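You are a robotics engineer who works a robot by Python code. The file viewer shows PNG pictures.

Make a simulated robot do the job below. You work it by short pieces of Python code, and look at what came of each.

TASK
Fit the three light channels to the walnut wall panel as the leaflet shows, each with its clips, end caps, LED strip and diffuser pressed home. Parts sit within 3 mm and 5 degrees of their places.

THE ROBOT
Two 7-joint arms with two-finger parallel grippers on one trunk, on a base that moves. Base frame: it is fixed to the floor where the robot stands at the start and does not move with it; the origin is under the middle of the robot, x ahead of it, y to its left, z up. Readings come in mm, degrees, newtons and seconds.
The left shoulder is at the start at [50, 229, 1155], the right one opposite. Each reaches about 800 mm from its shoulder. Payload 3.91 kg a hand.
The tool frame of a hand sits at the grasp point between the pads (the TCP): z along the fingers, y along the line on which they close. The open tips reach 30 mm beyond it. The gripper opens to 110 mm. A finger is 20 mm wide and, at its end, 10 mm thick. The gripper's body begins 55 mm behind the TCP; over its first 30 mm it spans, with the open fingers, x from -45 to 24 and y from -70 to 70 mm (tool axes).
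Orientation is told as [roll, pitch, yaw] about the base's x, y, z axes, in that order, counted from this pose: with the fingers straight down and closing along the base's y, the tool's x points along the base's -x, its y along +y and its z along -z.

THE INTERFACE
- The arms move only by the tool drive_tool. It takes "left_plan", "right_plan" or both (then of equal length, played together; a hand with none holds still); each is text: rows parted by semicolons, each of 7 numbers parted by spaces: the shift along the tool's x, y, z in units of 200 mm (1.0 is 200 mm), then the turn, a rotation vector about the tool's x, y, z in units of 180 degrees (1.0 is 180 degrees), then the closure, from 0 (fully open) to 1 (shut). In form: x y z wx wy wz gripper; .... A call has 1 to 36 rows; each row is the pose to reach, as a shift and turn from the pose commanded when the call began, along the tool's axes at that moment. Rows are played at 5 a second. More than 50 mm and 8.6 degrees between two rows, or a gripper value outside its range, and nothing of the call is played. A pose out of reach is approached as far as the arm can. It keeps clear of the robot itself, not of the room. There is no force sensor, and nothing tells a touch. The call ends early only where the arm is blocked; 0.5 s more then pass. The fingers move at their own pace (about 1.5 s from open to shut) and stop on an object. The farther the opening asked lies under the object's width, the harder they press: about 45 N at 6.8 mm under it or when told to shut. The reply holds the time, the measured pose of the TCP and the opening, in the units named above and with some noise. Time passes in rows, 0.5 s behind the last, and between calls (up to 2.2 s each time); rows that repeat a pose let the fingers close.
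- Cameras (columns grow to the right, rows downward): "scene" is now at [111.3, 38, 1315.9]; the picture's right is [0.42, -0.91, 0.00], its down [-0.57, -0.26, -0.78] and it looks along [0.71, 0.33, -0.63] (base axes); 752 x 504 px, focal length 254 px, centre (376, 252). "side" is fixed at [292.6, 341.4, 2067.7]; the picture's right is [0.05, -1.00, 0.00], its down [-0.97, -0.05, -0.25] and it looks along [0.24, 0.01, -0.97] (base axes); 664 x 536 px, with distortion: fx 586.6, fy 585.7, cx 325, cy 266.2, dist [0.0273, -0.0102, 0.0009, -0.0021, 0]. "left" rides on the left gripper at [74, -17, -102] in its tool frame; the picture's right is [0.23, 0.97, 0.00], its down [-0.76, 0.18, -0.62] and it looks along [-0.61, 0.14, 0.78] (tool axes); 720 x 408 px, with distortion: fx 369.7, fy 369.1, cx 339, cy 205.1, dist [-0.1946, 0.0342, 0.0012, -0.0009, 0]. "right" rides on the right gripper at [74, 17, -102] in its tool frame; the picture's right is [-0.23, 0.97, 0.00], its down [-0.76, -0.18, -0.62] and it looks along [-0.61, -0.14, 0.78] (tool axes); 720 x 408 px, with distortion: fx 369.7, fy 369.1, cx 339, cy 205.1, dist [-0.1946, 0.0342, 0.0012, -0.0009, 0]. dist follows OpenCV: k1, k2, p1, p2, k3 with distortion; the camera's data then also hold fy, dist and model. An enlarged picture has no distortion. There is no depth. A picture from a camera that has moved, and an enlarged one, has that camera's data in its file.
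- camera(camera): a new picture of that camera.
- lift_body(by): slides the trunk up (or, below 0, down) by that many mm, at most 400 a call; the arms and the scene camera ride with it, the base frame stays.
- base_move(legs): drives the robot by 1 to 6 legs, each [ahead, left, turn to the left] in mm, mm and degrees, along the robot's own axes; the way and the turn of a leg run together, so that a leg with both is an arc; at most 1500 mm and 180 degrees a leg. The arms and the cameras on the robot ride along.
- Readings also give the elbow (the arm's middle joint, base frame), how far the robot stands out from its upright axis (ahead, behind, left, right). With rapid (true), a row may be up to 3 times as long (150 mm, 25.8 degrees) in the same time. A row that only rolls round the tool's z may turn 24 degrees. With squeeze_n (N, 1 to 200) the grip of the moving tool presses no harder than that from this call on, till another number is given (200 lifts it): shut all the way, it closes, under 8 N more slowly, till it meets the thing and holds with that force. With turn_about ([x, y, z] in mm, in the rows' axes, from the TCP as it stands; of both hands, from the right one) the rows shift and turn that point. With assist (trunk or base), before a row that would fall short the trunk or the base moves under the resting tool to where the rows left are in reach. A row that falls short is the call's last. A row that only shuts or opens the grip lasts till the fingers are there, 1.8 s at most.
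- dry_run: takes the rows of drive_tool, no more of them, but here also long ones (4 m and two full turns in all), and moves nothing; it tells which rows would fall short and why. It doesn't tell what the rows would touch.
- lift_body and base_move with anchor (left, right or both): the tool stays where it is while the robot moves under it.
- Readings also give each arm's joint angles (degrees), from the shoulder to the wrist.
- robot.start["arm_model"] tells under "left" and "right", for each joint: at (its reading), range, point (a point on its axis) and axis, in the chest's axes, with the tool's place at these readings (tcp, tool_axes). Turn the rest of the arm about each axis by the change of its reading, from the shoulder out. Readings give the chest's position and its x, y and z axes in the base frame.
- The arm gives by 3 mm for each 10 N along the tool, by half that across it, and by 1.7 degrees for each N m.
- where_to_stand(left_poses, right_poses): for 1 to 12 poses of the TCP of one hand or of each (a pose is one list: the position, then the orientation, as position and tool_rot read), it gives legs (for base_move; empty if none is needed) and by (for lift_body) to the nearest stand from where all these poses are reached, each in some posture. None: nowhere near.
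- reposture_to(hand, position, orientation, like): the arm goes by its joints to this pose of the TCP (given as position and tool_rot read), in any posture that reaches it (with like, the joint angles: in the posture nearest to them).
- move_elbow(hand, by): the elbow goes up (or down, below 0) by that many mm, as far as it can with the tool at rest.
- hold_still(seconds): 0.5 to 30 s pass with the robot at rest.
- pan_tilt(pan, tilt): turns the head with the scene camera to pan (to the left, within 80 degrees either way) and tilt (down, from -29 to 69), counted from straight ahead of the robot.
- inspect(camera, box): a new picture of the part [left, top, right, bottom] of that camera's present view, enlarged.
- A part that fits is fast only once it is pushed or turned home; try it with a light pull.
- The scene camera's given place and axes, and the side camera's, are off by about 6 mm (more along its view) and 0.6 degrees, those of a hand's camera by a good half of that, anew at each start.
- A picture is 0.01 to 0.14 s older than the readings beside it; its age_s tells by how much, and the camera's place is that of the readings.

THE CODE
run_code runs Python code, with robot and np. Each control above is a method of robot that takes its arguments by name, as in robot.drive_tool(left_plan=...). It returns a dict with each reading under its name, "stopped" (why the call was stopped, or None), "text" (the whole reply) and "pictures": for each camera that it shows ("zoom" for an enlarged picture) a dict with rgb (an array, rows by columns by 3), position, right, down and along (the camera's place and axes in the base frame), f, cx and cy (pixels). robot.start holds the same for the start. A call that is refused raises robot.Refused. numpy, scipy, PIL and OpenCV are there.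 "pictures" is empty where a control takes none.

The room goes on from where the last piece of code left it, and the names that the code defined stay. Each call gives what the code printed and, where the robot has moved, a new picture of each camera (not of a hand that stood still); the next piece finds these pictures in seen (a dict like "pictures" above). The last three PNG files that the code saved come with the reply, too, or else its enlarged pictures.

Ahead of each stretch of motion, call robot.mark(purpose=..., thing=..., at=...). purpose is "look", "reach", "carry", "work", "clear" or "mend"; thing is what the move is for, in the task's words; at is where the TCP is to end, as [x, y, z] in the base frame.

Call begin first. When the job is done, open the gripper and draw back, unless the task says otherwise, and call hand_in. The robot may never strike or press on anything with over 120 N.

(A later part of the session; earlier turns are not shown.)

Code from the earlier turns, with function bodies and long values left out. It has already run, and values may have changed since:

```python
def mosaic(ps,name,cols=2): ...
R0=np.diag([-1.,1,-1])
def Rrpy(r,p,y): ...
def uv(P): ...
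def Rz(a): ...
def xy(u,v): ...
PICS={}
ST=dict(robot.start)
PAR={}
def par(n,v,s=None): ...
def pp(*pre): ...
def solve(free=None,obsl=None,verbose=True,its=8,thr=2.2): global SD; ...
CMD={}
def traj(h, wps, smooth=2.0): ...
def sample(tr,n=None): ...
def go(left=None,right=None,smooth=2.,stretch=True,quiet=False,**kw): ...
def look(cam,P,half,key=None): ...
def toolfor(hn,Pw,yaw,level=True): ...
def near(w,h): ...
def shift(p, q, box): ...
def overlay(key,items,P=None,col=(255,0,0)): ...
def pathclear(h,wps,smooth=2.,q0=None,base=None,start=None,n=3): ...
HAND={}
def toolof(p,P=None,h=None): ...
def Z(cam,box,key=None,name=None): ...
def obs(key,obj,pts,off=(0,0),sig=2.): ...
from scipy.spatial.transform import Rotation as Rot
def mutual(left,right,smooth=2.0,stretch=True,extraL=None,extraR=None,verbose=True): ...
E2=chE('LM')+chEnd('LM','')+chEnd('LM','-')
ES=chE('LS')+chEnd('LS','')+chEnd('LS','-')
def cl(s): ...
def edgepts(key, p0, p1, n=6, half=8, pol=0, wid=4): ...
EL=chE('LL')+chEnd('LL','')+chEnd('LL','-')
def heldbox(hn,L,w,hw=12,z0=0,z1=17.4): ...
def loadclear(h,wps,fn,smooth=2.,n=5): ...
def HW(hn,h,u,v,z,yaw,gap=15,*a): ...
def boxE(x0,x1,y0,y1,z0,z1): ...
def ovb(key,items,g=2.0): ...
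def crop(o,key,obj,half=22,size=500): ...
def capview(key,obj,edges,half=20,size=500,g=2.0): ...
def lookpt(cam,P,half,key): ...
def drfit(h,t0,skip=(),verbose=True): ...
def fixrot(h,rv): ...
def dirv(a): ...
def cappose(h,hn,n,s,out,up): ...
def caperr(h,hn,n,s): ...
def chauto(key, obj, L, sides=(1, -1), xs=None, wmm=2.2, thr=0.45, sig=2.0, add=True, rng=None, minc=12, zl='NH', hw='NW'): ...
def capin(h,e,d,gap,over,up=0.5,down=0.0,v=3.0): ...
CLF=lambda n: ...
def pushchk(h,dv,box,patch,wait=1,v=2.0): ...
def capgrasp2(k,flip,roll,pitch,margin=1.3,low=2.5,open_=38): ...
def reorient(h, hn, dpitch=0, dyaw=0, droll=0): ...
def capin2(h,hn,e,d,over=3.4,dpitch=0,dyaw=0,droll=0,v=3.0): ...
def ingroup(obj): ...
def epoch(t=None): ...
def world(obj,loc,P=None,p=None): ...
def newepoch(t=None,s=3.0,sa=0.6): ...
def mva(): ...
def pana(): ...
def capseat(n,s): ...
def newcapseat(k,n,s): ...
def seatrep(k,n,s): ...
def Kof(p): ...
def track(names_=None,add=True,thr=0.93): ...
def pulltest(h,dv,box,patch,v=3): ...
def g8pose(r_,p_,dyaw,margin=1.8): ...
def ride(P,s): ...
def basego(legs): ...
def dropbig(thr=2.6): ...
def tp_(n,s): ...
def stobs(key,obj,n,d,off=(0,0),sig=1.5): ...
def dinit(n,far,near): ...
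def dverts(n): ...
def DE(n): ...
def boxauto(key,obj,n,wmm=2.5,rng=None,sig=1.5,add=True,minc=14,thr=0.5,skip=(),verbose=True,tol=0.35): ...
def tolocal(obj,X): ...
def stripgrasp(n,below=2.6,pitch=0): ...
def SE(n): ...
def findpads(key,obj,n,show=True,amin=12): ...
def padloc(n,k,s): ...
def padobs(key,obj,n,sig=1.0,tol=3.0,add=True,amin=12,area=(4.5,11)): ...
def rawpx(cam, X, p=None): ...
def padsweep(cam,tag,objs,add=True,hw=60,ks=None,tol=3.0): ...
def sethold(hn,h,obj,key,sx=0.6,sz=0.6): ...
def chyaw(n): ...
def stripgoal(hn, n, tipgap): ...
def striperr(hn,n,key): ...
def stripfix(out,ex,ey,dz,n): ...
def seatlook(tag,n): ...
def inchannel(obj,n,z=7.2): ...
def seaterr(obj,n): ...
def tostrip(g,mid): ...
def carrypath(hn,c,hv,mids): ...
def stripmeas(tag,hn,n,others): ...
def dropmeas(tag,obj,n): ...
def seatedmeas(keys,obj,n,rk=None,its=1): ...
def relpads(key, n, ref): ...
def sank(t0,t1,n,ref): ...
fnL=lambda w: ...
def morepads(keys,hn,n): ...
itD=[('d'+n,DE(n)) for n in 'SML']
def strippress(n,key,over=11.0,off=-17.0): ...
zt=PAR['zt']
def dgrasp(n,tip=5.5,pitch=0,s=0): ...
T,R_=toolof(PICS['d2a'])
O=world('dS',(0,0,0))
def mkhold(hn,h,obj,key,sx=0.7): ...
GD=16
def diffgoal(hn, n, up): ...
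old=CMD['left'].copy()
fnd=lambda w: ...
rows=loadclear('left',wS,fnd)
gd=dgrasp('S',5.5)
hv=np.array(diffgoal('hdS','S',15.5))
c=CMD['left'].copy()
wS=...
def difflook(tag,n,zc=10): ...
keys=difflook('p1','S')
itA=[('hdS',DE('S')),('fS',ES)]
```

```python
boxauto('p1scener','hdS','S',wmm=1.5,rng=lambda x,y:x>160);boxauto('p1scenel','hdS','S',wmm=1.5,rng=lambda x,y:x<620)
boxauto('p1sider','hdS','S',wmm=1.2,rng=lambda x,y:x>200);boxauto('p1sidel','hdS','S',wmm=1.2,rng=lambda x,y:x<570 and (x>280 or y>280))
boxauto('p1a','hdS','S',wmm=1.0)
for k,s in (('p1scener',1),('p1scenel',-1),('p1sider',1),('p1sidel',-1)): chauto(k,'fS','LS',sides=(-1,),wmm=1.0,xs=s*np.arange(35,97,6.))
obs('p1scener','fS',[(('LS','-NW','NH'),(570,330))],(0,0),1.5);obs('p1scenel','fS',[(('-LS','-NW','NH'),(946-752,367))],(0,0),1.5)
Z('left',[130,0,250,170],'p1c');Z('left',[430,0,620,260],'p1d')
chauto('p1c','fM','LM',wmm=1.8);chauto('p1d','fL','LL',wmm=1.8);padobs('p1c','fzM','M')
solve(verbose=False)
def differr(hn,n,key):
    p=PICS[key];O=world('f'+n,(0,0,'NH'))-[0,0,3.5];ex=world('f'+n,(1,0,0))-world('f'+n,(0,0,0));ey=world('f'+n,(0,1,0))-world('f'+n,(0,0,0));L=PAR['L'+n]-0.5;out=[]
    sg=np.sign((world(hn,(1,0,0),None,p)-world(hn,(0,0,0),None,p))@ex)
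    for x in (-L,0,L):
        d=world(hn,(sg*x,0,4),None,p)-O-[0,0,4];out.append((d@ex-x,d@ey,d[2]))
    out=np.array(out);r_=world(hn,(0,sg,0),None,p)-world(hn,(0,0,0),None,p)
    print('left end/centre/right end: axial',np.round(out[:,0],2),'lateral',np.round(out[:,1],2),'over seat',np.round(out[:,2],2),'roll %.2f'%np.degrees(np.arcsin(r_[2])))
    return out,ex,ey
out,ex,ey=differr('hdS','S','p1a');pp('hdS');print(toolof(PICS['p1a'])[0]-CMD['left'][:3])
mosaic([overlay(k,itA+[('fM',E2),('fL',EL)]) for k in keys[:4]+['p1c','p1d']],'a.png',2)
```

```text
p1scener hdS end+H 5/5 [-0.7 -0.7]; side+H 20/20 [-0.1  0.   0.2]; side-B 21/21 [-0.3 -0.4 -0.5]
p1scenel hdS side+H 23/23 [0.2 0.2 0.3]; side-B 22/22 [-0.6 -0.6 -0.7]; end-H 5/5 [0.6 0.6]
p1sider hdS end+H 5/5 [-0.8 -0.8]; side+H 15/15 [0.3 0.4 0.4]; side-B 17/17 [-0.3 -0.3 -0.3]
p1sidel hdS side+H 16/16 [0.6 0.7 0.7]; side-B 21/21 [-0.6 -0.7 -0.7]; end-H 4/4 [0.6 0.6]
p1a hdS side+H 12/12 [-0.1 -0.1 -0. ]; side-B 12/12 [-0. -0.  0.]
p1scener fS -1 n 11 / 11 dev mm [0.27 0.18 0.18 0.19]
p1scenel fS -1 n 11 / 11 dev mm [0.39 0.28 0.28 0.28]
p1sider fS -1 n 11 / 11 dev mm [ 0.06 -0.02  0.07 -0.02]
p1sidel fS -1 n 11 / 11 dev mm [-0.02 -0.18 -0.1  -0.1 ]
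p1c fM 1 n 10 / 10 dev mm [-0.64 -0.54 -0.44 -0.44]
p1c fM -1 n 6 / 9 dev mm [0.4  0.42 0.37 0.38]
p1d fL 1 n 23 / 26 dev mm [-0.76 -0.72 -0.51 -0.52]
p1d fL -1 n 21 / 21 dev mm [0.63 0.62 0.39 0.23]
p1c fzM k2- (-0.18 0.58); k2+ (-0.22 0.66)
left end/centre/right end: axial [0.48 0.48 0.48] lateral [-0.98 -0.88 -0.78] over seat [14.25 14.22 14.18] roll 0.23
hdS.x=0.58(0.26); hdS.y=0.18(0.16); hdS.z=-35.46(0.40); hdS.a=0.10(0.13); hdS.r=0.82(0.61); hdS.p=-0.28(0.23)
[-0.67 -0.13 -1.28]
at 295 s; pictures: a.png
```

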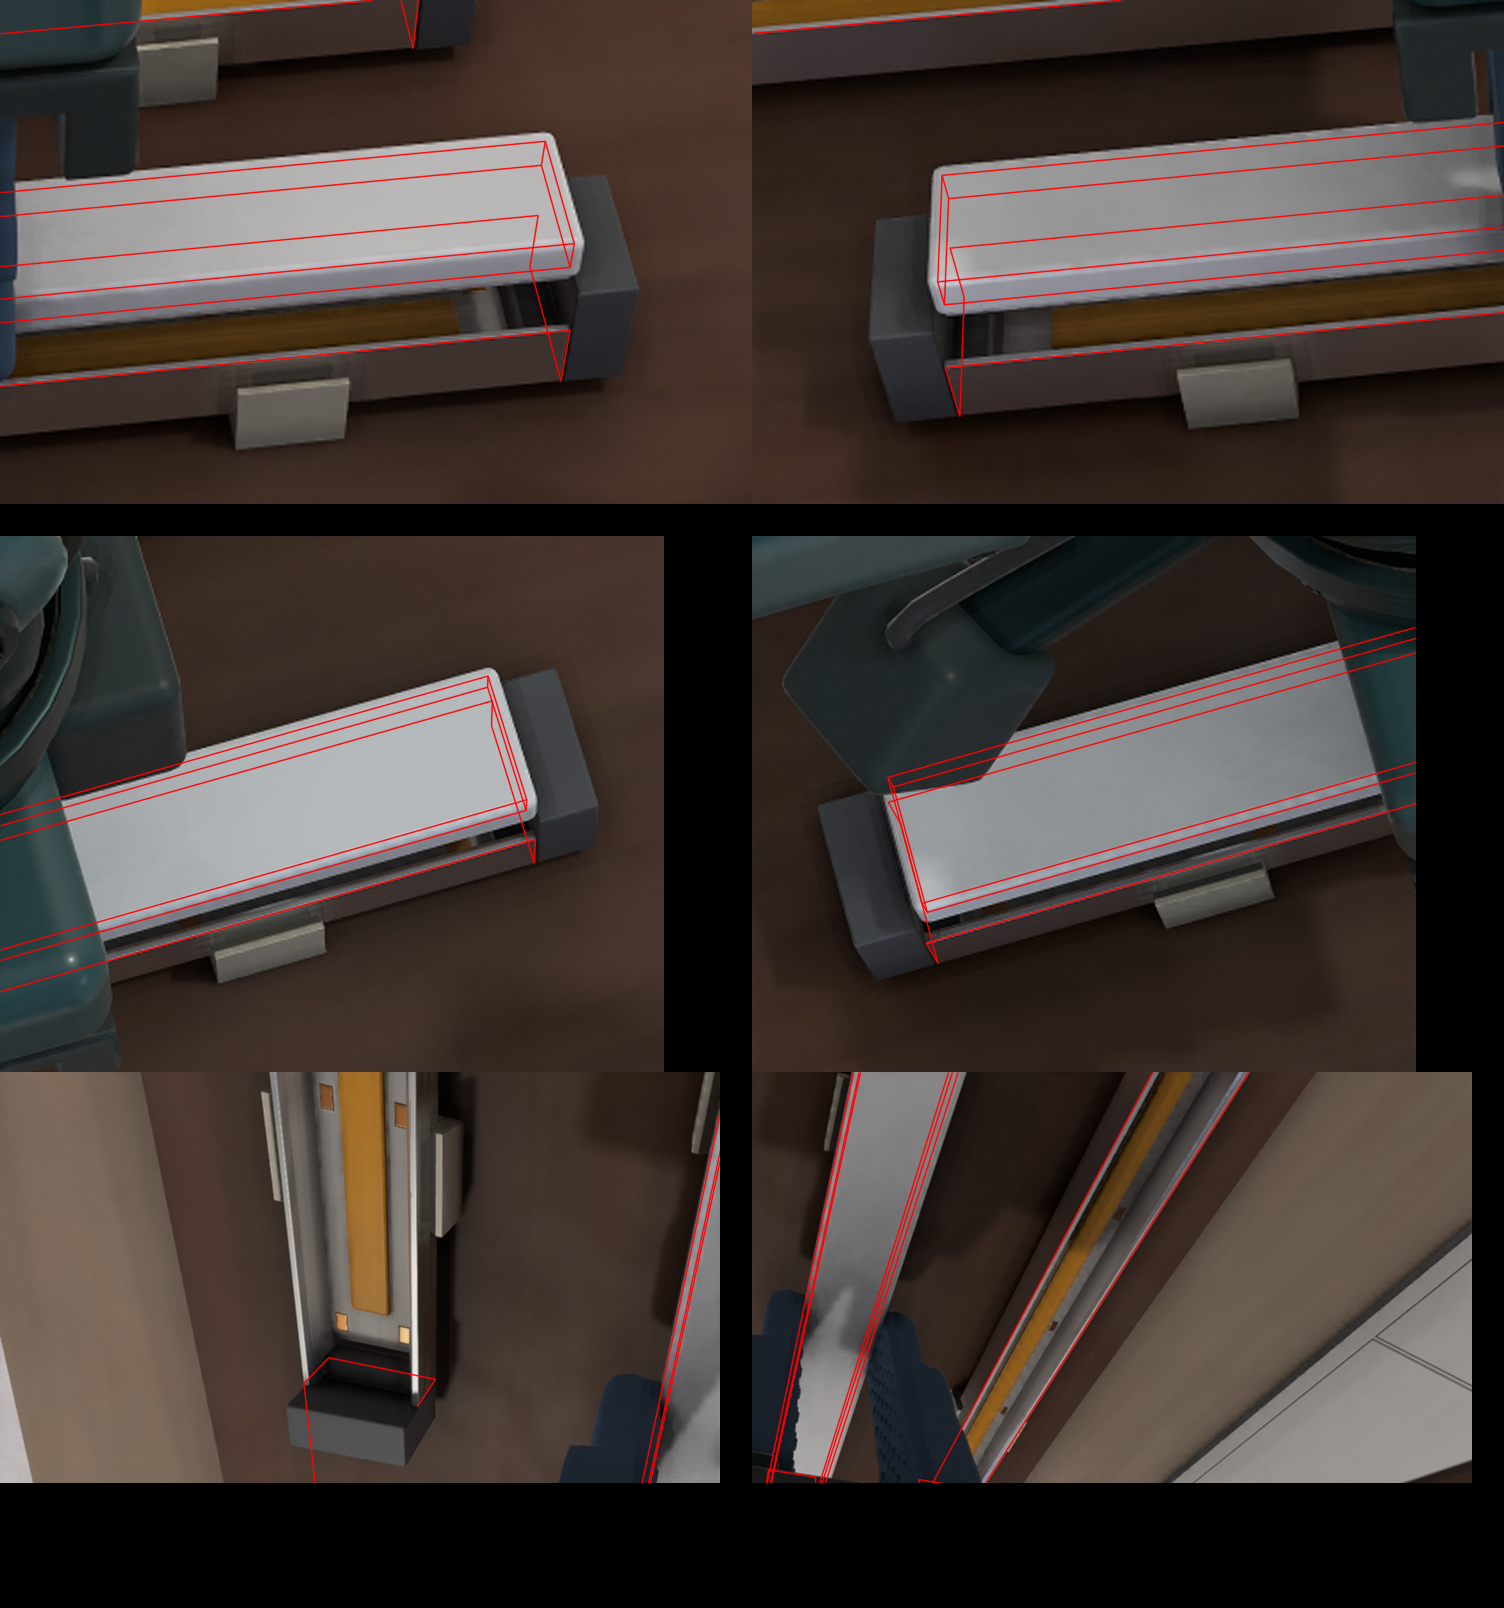

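```python
def difffix(out,ex,ey,dz,n,kl=1.0):
    d=-out[1,0]*ex-kl*out[1,1]*ey;d[2]=dz;dy=-np.degrees((out[2,1]-out[0,1])/(2*PAR['L'+n]));return d,dy
d,dy=difffix(out,ex,ey,0,'S',0.9);c=CMD['left'].copy();c[:3]+=d;c[5]+=dy;c1=c.copy();c1[2]-=1;c2=c.copy();c2[2]-=9.2
r=go(left=[(*c1,1.5),(*c2,3.5)],smooth=0.5)
def diffmeas(tag,hn,n,rg,extra=(),zc=10):
    keys=difflook(tag,n,zc);L=PAR['L'+n]
    for k,f_ in zip(keys[:4],rg):
        if f_ is None: continue
        boxauto(k,hn,n,wmm=1.2,rng=f_)
    boxauto(tag+'a',hn,n,wmm=1.0)
    for j,(bx,m) in enumerate(extra):
        Z('left',bx,f'{tag}o{j}');chauto(f'{tag}o{j}','f'+m,'L'+m,wmm=1.8)
    return keys
rgS=[lambda x,y:x>160,lambda x,y:x<620,lambda x,y:x>200,lambda x,y:x<570 and (x>280 or y>290)];exS=[([125,0,245,170],'M'),([440,0,630,260],'L')]
keys=diffmeas('p2','hdS','S',rgS,exS)
solve(verbose=False);out,ex,ey=differr('hdS','S','p2a')
mosaic([PICS[k] for k in keys],'a.png',2)
```

```text
t295.6 left cmd [615.21 443.74 930.51   0.     0.3  -70.46] gap 22.4 | meas-cmd [-0.11  0.66 -2.11] [-0.6   0.   -0.04] cam-cmd [-0.01 -0.09 -2.38] [-0.53 -0.13  0.19] q [97, 18, -107, 96, 96, -75, -7]
p2scener hdS end+H 5/5 [-0.2 -0.3]; side+H 20/20 [-0.2 -0.2 -0.2]; side-B 21/21 [ 0.1 -0.   0.1]
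p2scenel hdS side+H 23/23 [-0.2 -0.1 -0. ]; side-B 22/22 [-0. -0. -0.]; end-H 5/5 [-0.3 -0.3]
p2sider hdS end+H 5/5 [-0.1 -0.1]; side+H 15/15 [0.4 0.4 0.4]; side-B 16/17 [-0.3 -0.4 -0.3]
p2sidel hdS side+H 15/15 [0.4 0.4 0.5]; side-B 21/21 [-0.4 -0.4 -0.5]; end-H 4/4 [-0. -0.]
p2a hdS side+H 12/12 [-0.  -0.1 -0.1]; side-B 9/12 [-0.2 -0.1  0. ]
p2o0 fM 1 n 10 / 10 dev mm [-0.86 -0.68 -0.68 -0.6 ]
p2o0 fM -1 n 6 / 9 dev mm [0.82 0.78 0.75 0.69]
p2o1 fL 1 n 21 / 24 dev mm [-0.37 -0.23  0.02  0.  ]
p2o1 fL -1 n 21 / 21 dev mm [0.26 0.21 0.14 0.22]
left end/centre/right end: axial [-0.47 -0.47 -0.47] lateral [0.1  0.13 0.16] over seat [4.8  4.79 4.78] roll 0.29
at 296 s; pictures: scene, left, side, a.png
```

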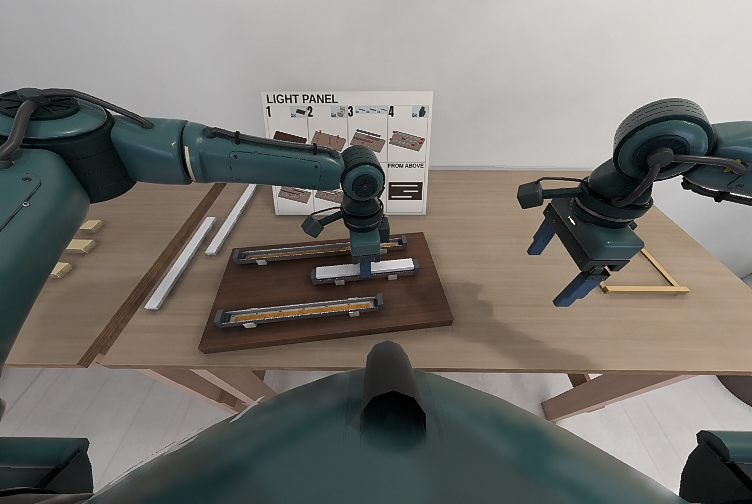

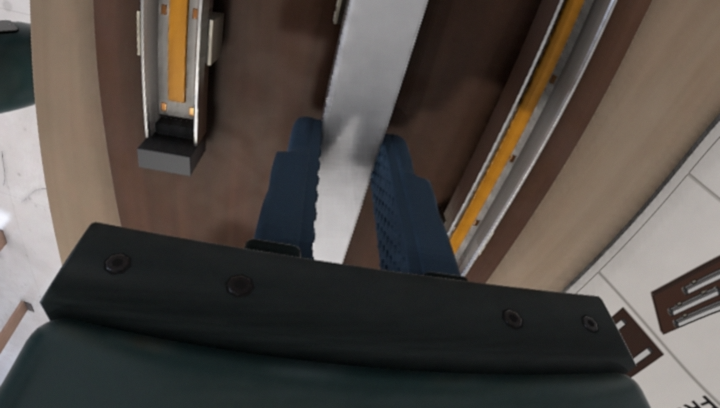

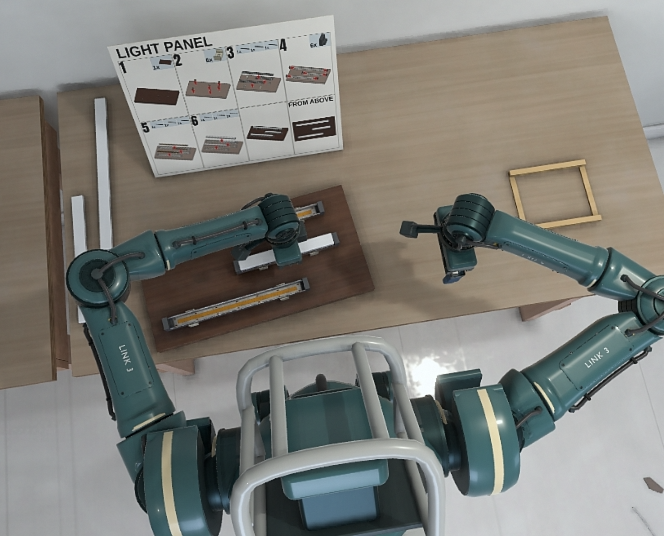

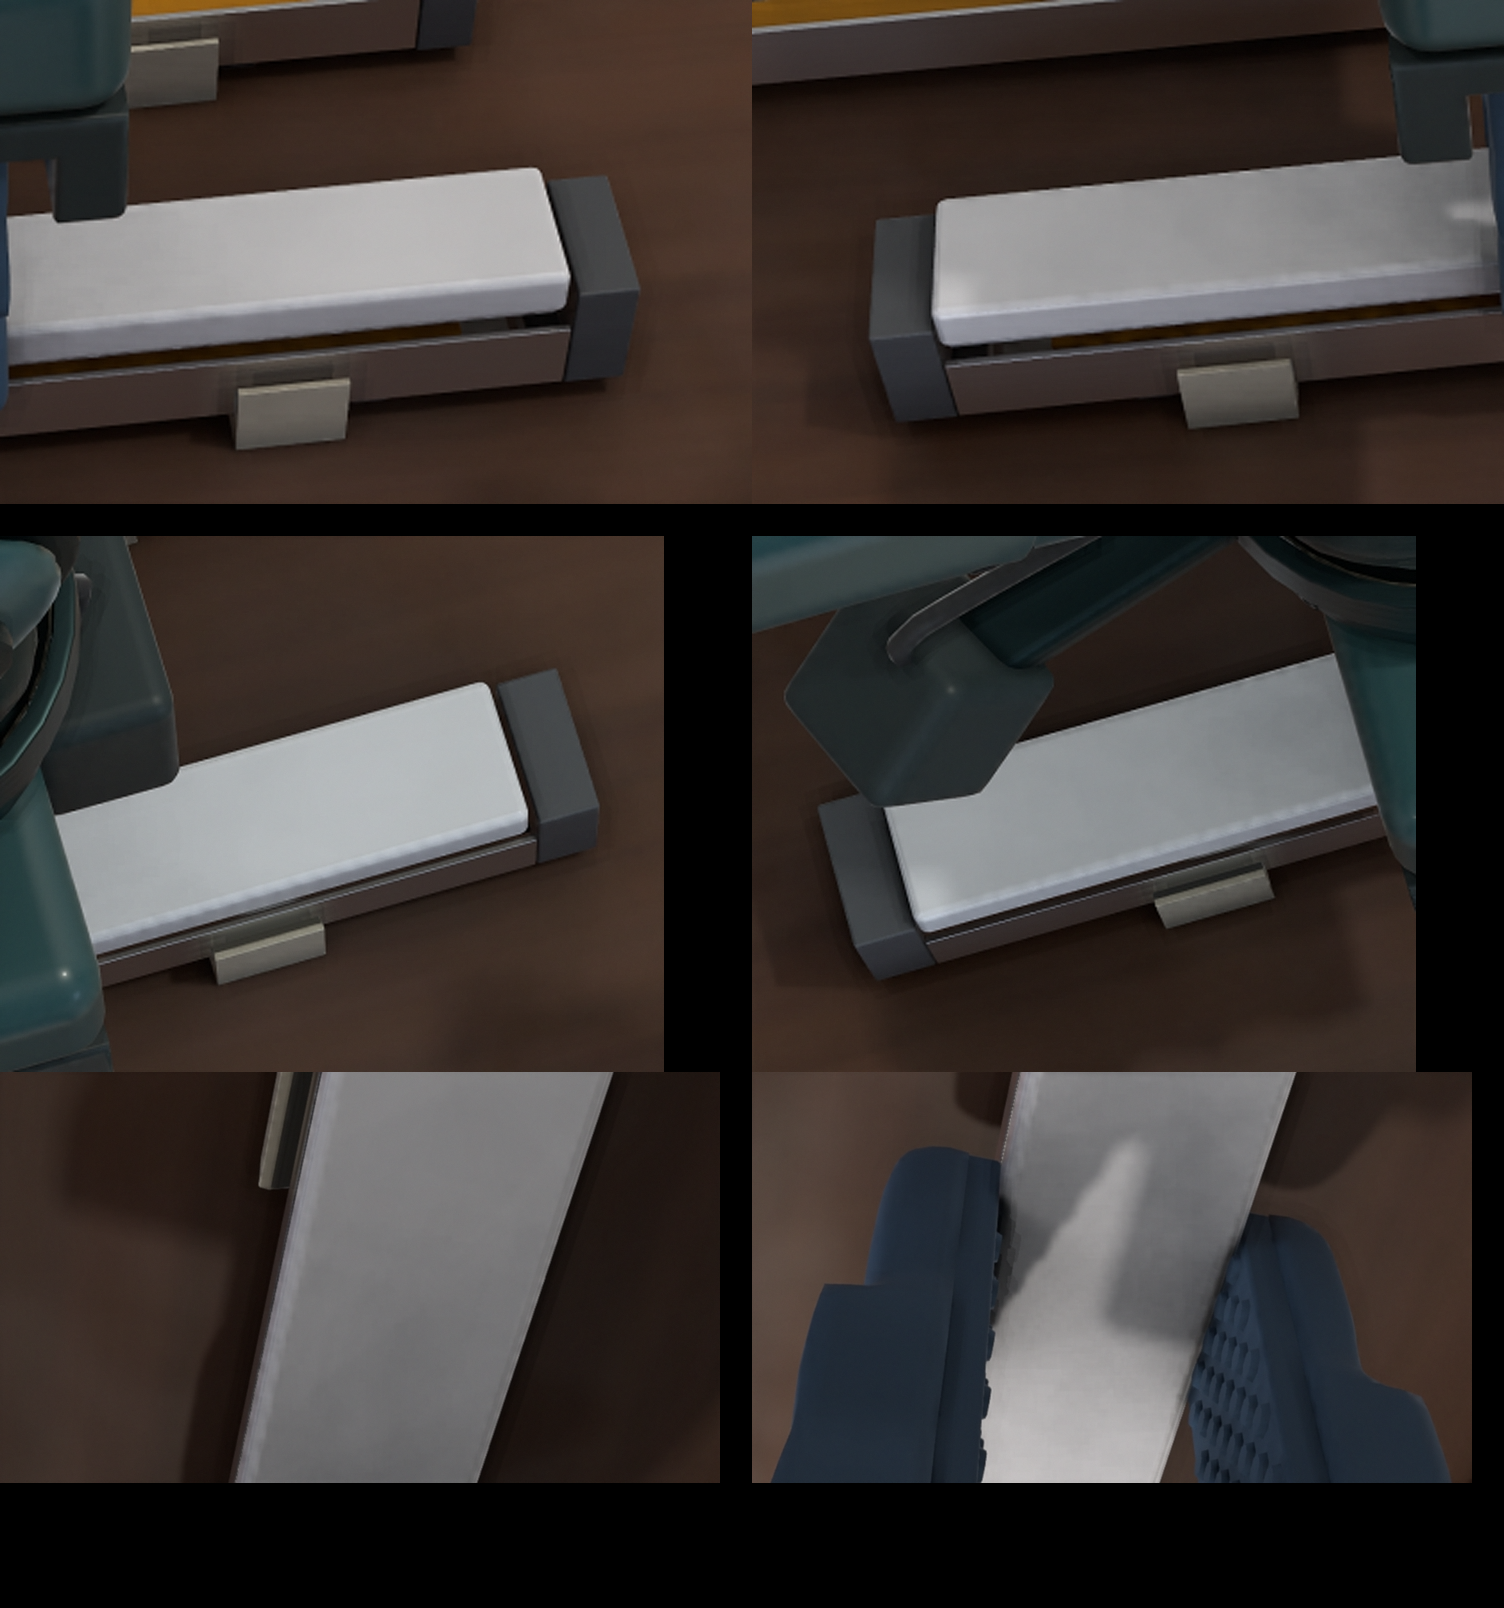

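```python
zneutral=CMD['left'][2]-out[1,2]
robot.mark(purpose='work',thing='short diffuser',at=[float(CMD['left'][0]),float(CMD['left'][1]),float(zneutral)])
c=CMD['left'].copy();c[:3]+=-0.7*out[1,0]*ex-out[1,1]*ey;c1=c.copy();c1[2]-=3;c2=c.copy();c2[2]=zneutral-11.5
r=go(left=[(*c1,3),(*c2,3.5),('wait',1)],smooth=0.5)
keys=difflook('p3','S');mosaic([PICS[k] for k in keys],'a.png',2);o=track(add=False)
```

```text
t297.1 left cmd [615.2  443.38 914.22   0.     0.3  -70.46] gap 22.4 | meas-cmd [-1.3  -0.08 11.88] [ 0.1  -0.1  -0.04] cam-cmd [ 0.06 -0.48  9.13] [0.01 0.13 0.19] q [96, 18, -107, 95, 94, -74, -6]
{'S1': [-0.91, 16.96, 0.94], 'S2': [-1.32, 10.13, 0.95], 'M2': [2.02, 13.94, 0.98], 'L1': [101.02, 94.22, 0.65]}
at 297 s; pictures: scene, left, side, a.png
```

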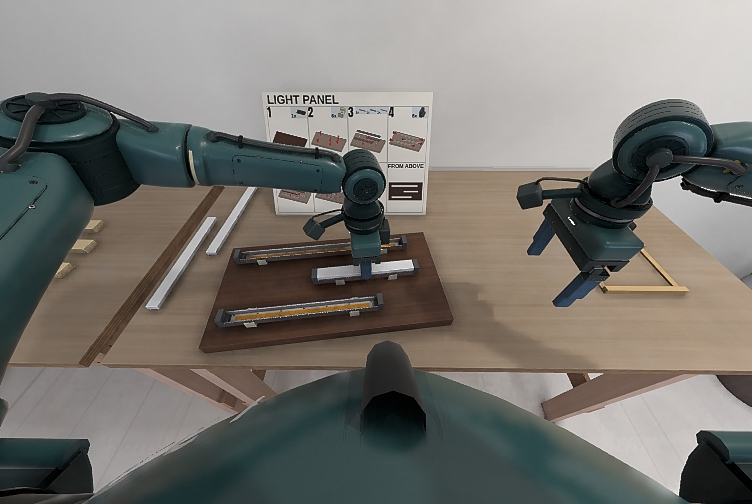

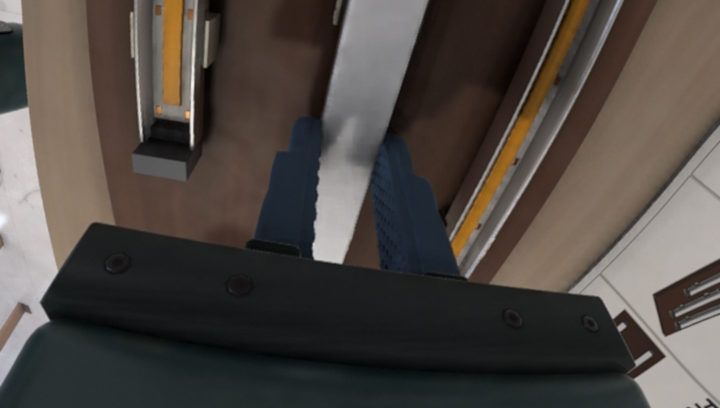

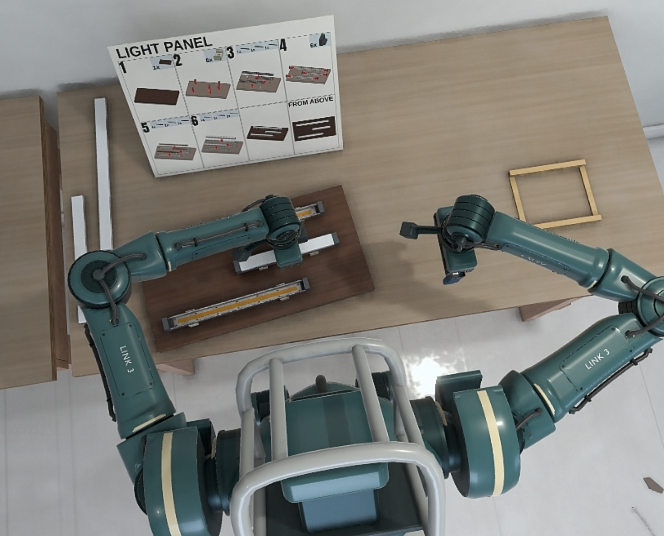

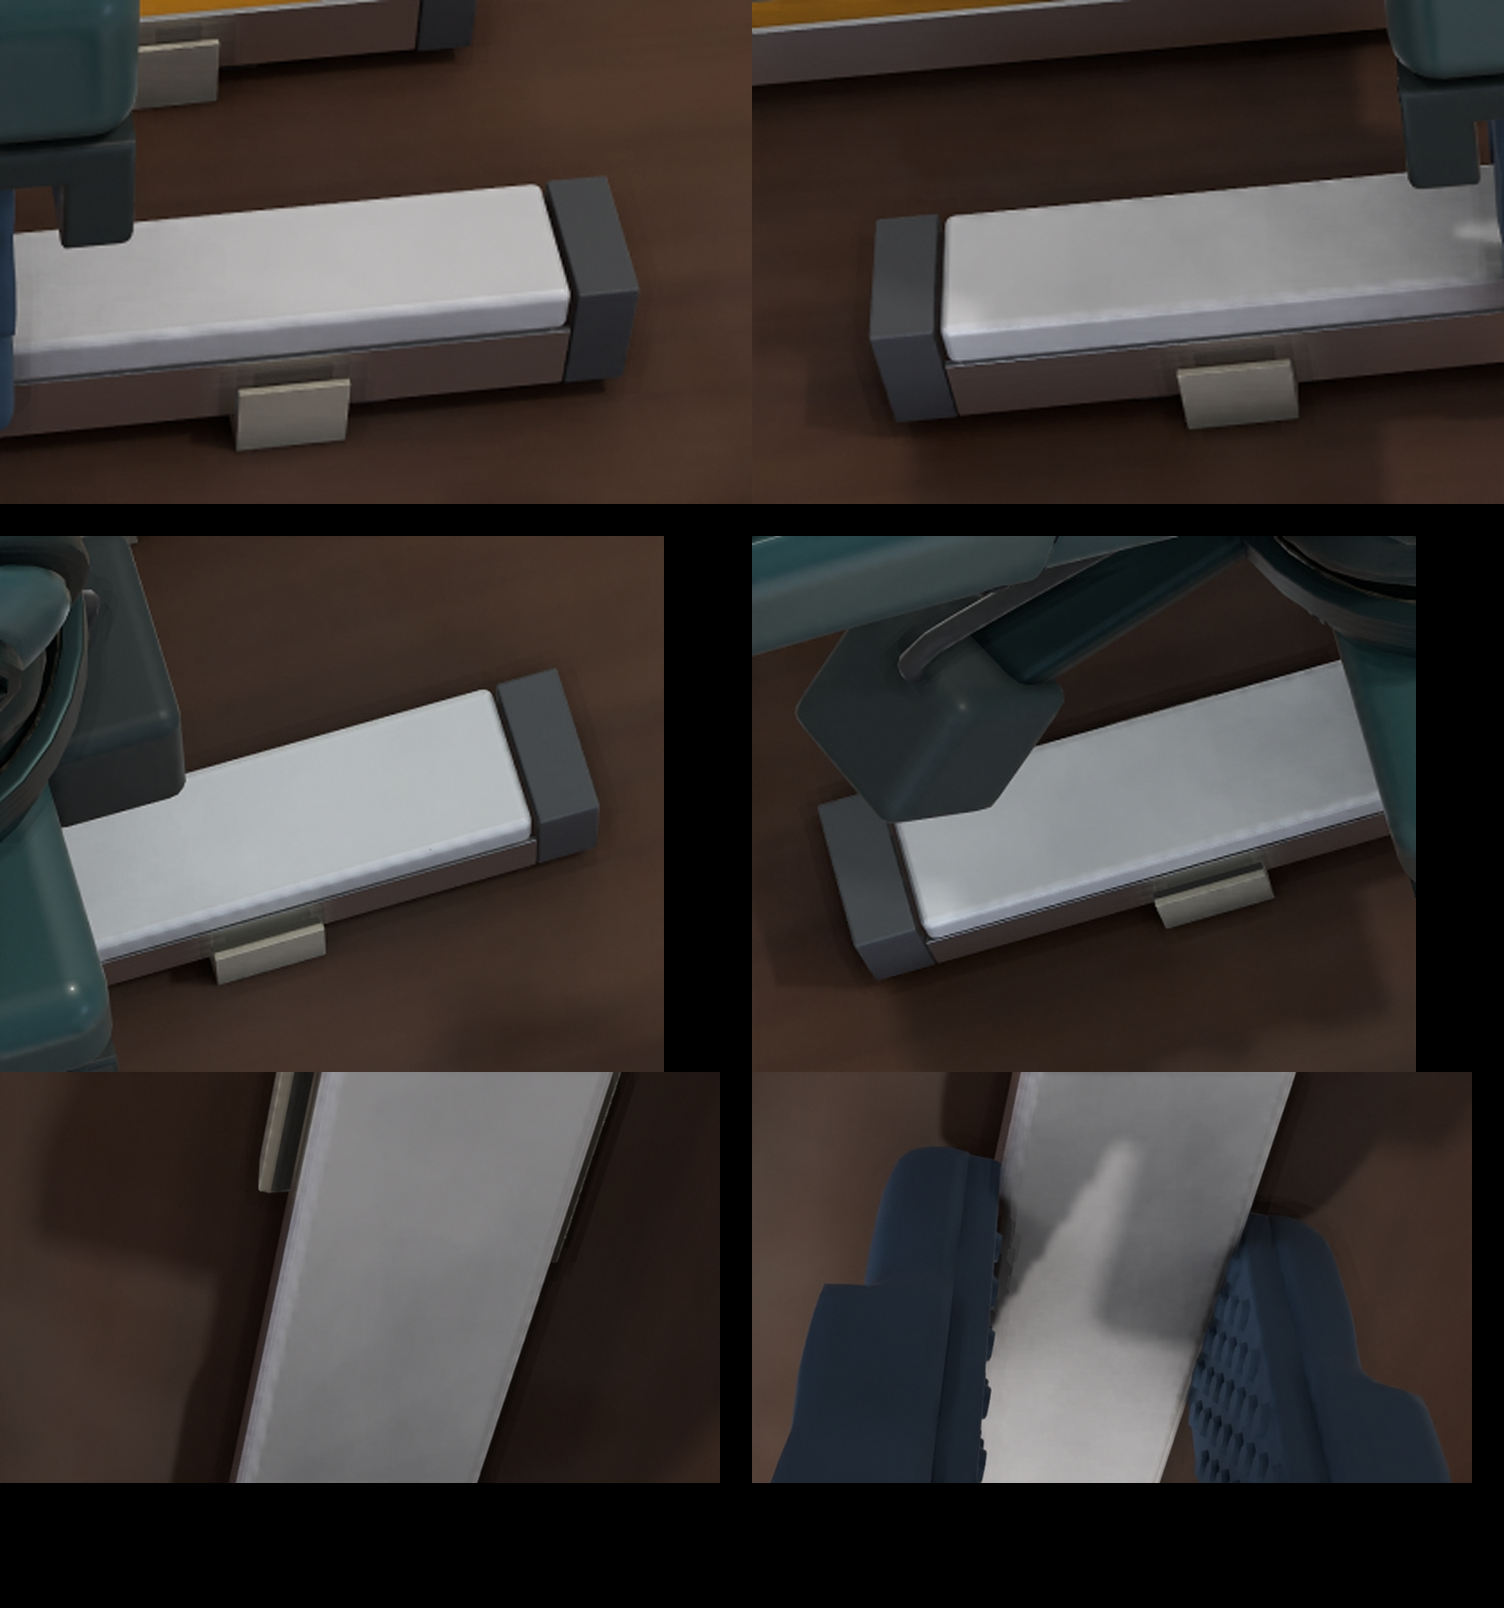

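```python
c=CMD['left'].copy();c[2]=zneutral+1.9
r=go(left=[(*c,6),('wait',1)],smooth=0.5)
k2=difflook('p4','S')
def relshift(a,b,bd,bc):
    s1=shift(PICS[a],PICS[b],bd);s2=shift(PICS[a],PICS[b],bc);print(a,'part',np.round(s1,2),'fixed',np.round(s2,2),'rel px',np.round(s1[:2]-s2[:2],2))
relshift('p3scener','p4scener',(470,170,548,215),(220,370,370,460));relshift('p3scenel','p4scenel',(190,200,280,250),(410,350,560,440))
mosaic([PICS[k] for k in k2],'a.png',2)
```

```text
t298.0 left cmd [615.2  443.38 927.62   0.     0.3  -70.46] gap 22.4 | meas-cmd [-1.3   0.02 -1.52] [ 0.1  -0.1  -0.04] cam-cmd [ 0.05 -0.49 -4.23] [-0.05  0.09  0.16] q [96, 18, -107, 96, 94, -75, -6]
p3scener part [ 0.05 -1.26  1.  ] fixed [-0.18 -0.88  1.  ] rel px [ 0.23 -0.38]
p3scenel part [-0.37  0.14  1.  ] fixed [0.27 0.07 1.  ] rel px [-0.64  0.08]
at 298 s; pictures: scene, side, a.png
```

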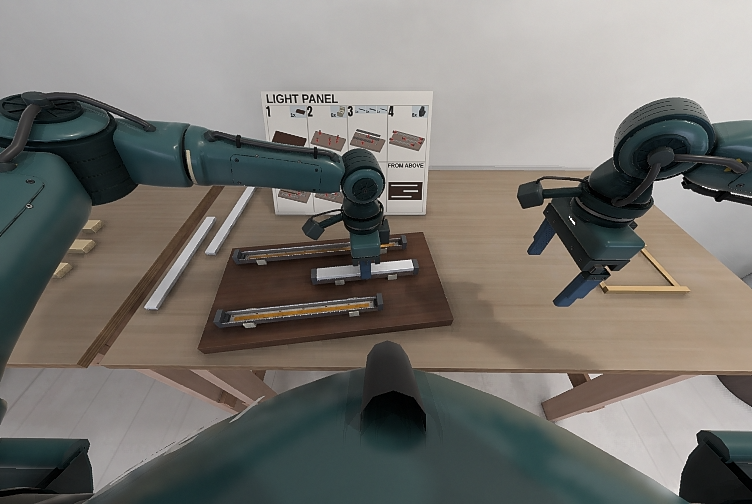

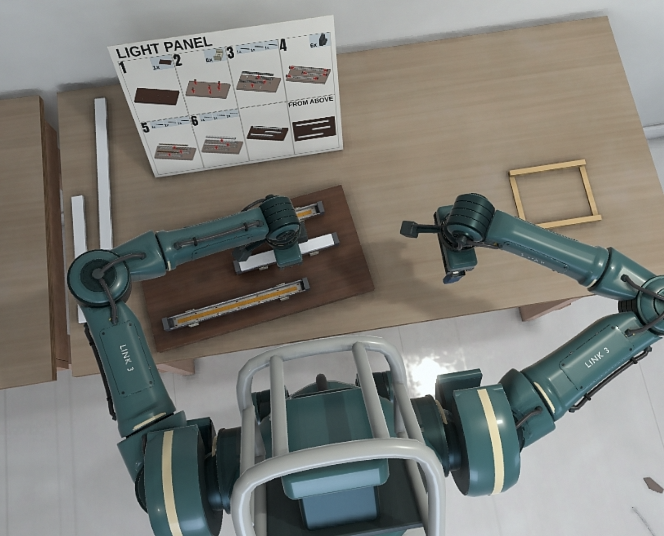

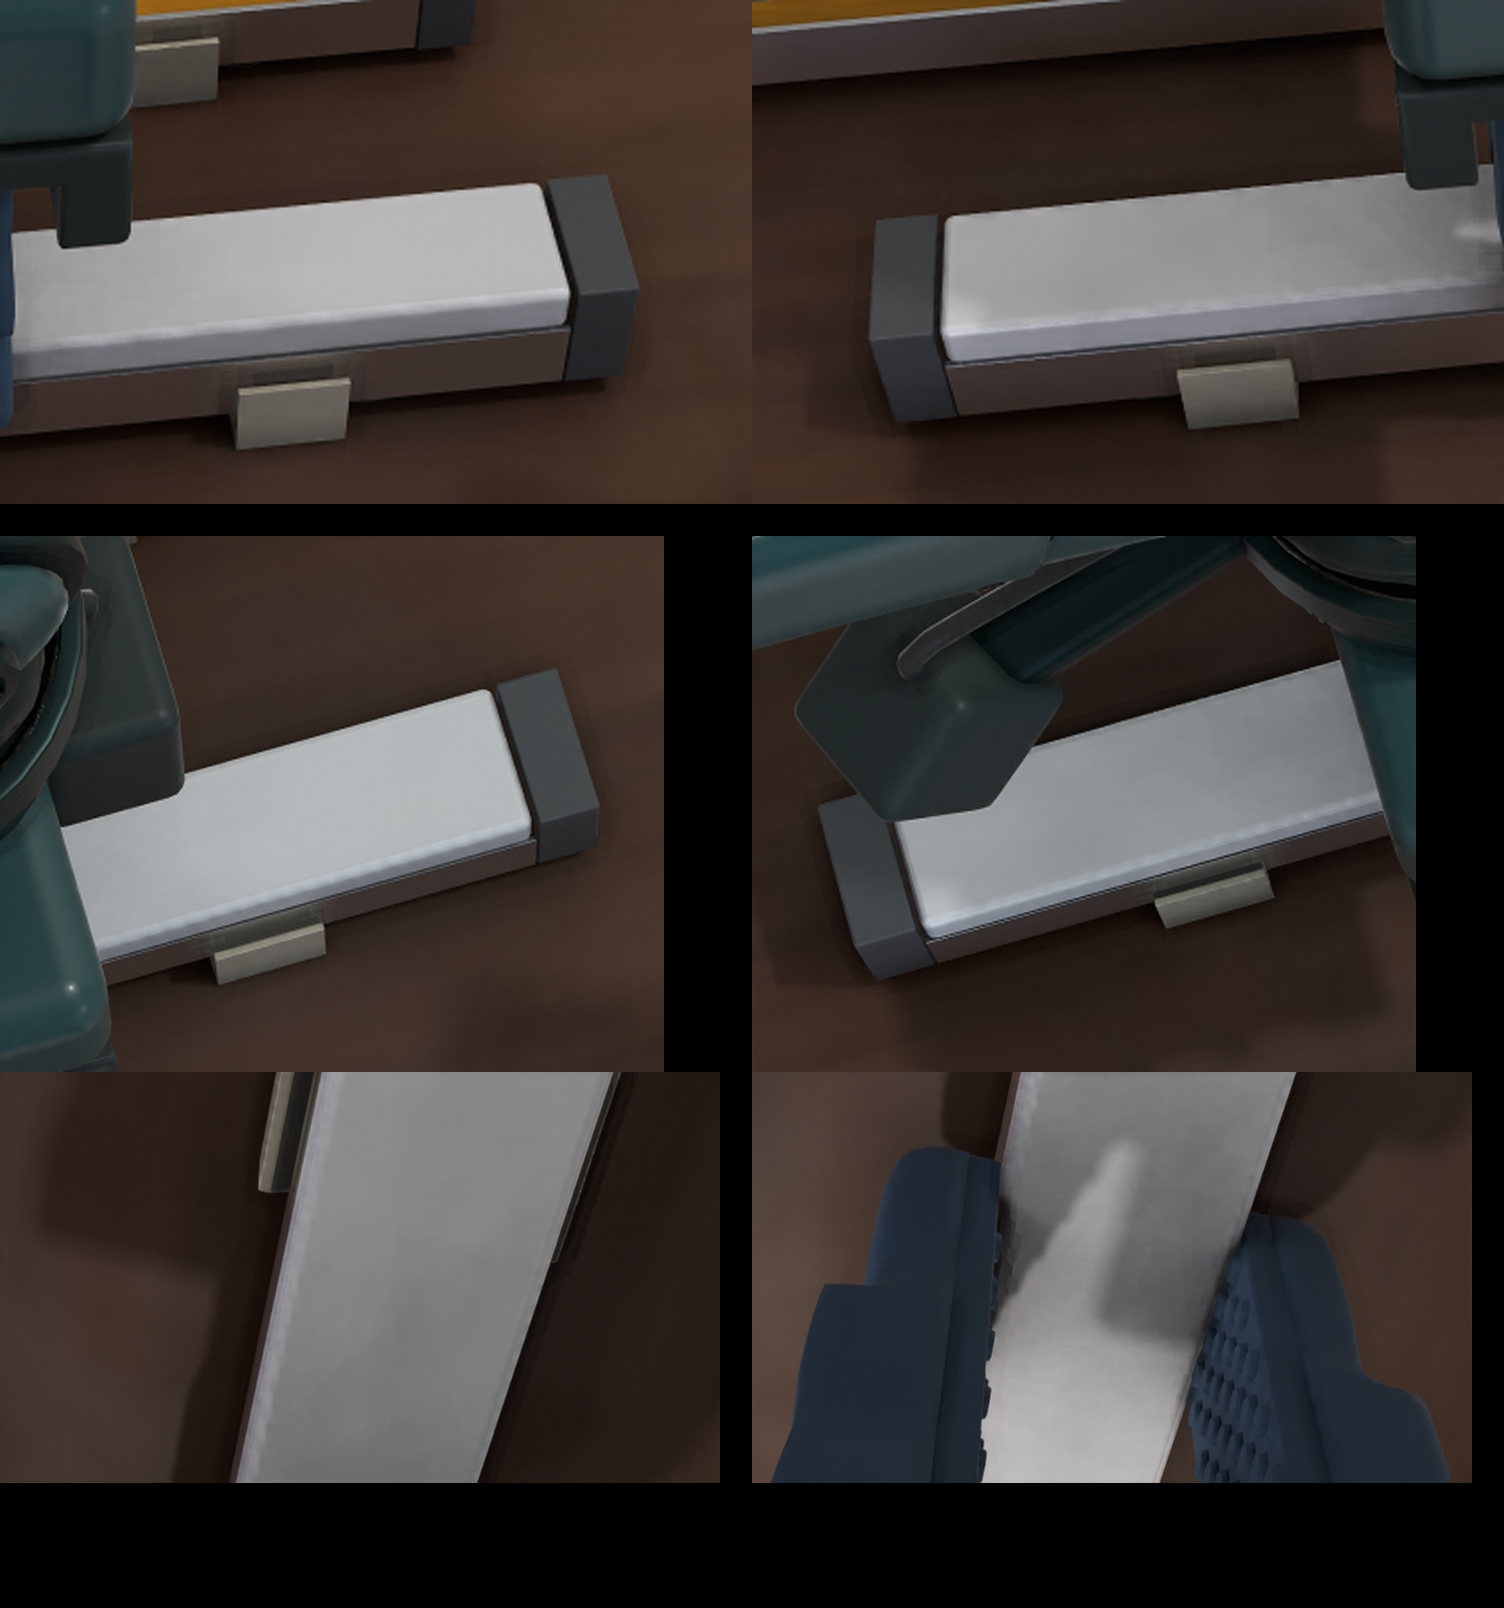

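```python
gd=dgrasp('M',5.5);c=CMD['left'].copy();print(uv(gd),uv(world('dL',(0,0,0))))
rel=[(c[0],c[1],c[2]-1.8,*c[3:6],33)]
def todiff(g,mid,myaw,mp=0):
    c=CMD['left'].copy();zax=Rrpy(*g[3:6])[:,2]
    return [(c[0],c[1],c[2]+22,*c[3:6],36,12),(*xy(*mid),zt+112,0,mp,myaw,40),(*(g[:3]-44*zax),*g[3:6],40),(*(g[:3]-15*zax),*g[3:6],37,14),(*g,32,7)]
w=todiff(gd,(205,480),-38);pathclear('left',w,n=5);print(np.round(sample(traj('left',w,2.0)),0))
```

```text
[247.95 736.58] [436.15 678.1 ]
rows 19 ikerr 0.0 q [ 73.  61. -81.  71.  84. -82.  10.] [((90.5, 18), ('body', 'table')), ((126.0, 18), ('cam', 'table')), ((129.5, 18), ('flange', 'table')), ((179.8, 8), ('tip', 'board')), ((187.4, 8), ('finger', 'board'))]
[[615. 443. 930.   0.   0. -70.  19.]
 [615. 444. 939.   0.   0. -70.  26.]
 [614. 456. 947.   0.   0. -68.  34.]
 [612. 487. 953.   0.   0. -62.  37.]
 [608. 529. 956.   0.   0. -55.  38.]
 [605. 571. 958.   0.   0. -47.  39.]
 [602. 613. 960.   0.   0. -39.  40.]
 [600. 654. 957.   0.   0. -31.  40.]
 [598. 695. 952.   0.   0. -23.  40.]
 [596. 735. 947.   0.   0. -15.  40.]
 [595. 776. 942.   0.   0.  -8.  40.]
 [593. 816. 937.   0.   0.   0.  40.]
 [591. 854. 931.   0.   0.   7.  40.]
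 [590. 875. 922.   0.   0.  11.  39.]
 [590. 879. 910.   0.   0.  12.  38.]
 [590. 879. 899.   0.   0.  12.  36.]
 [590. 879. 892.   0.   0.  12.  34.]
 [590. 879. 887.   0.   0.  12.  33.]
 [590. 879. 885.   0.   0.  12.  32.]]
at 298 s; pictures: none, as the robot has not moved
```

```python
robot.mark(purpose='clear',thing='short diffuser',at=[float(c[0]),float(c[1]),float(c[2]-1.8)])
r=go(left=rel,smooth=0.5)
def todiff(g,mid,myaw,mp=0):
    c=CMD['left'].copy();zax=Rrpy(*g[3:6])[:,2]
    return [(c[0],c[1],c[2]+24,*c[3:6],36,12),(*xy(*mid),zt+120,0,mp,myaw,40),(*(g[:3]-52*zax),*g[3:6],40),(*(g[:3]-15*zax),*g[3:6],37,15),(*g,32,7)]
w=todiff(gd,(205,480),-38)
robot.mark(purpose='reach',thing='middle-length diffuser',at=[float(x) for x in gd[:3]])
r=go(left=w)
Z('left',[270,0,450,102],'d3a');Z('left',[260,100,440,202],'d3b');Z('left',[80,60,280,260],'d3c');k2=difflook('p5','S')
mosaic([overlay(k,itD+[('fL',EL)]) for k in['d3a','d3b','d3c']]+[PICS[k] for k in k2[:2]],'a.png',2)
```

```text
t299.1 left cmd [615.2  443.38 925.82   0.     0.3  -70.46] gap 32.9 | meas-cmd [-0.9   0.32 -2.42] [-0.2   0.    0.06] cam-cmd [-0.02  0.82 -2.97] [-0.3   0.06  0.2 ] q [96, 18, -107, 96, 95, -75, -6]
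t303.5 left cmd [590.17 878.67 885.14   0.     0.    12.16] gap 32.0 | meas-cmd [-0.17 -0.57 -0.44] [-0.1   0.3  -0.16] cam-cmd [ 0.82 -1.24 -2.1 ] [-0.05  0.43  0.07] q [94, 60, -114, 71, 99, -71, 9]
at 304 s; pictures: scene, left, side, a.png
```

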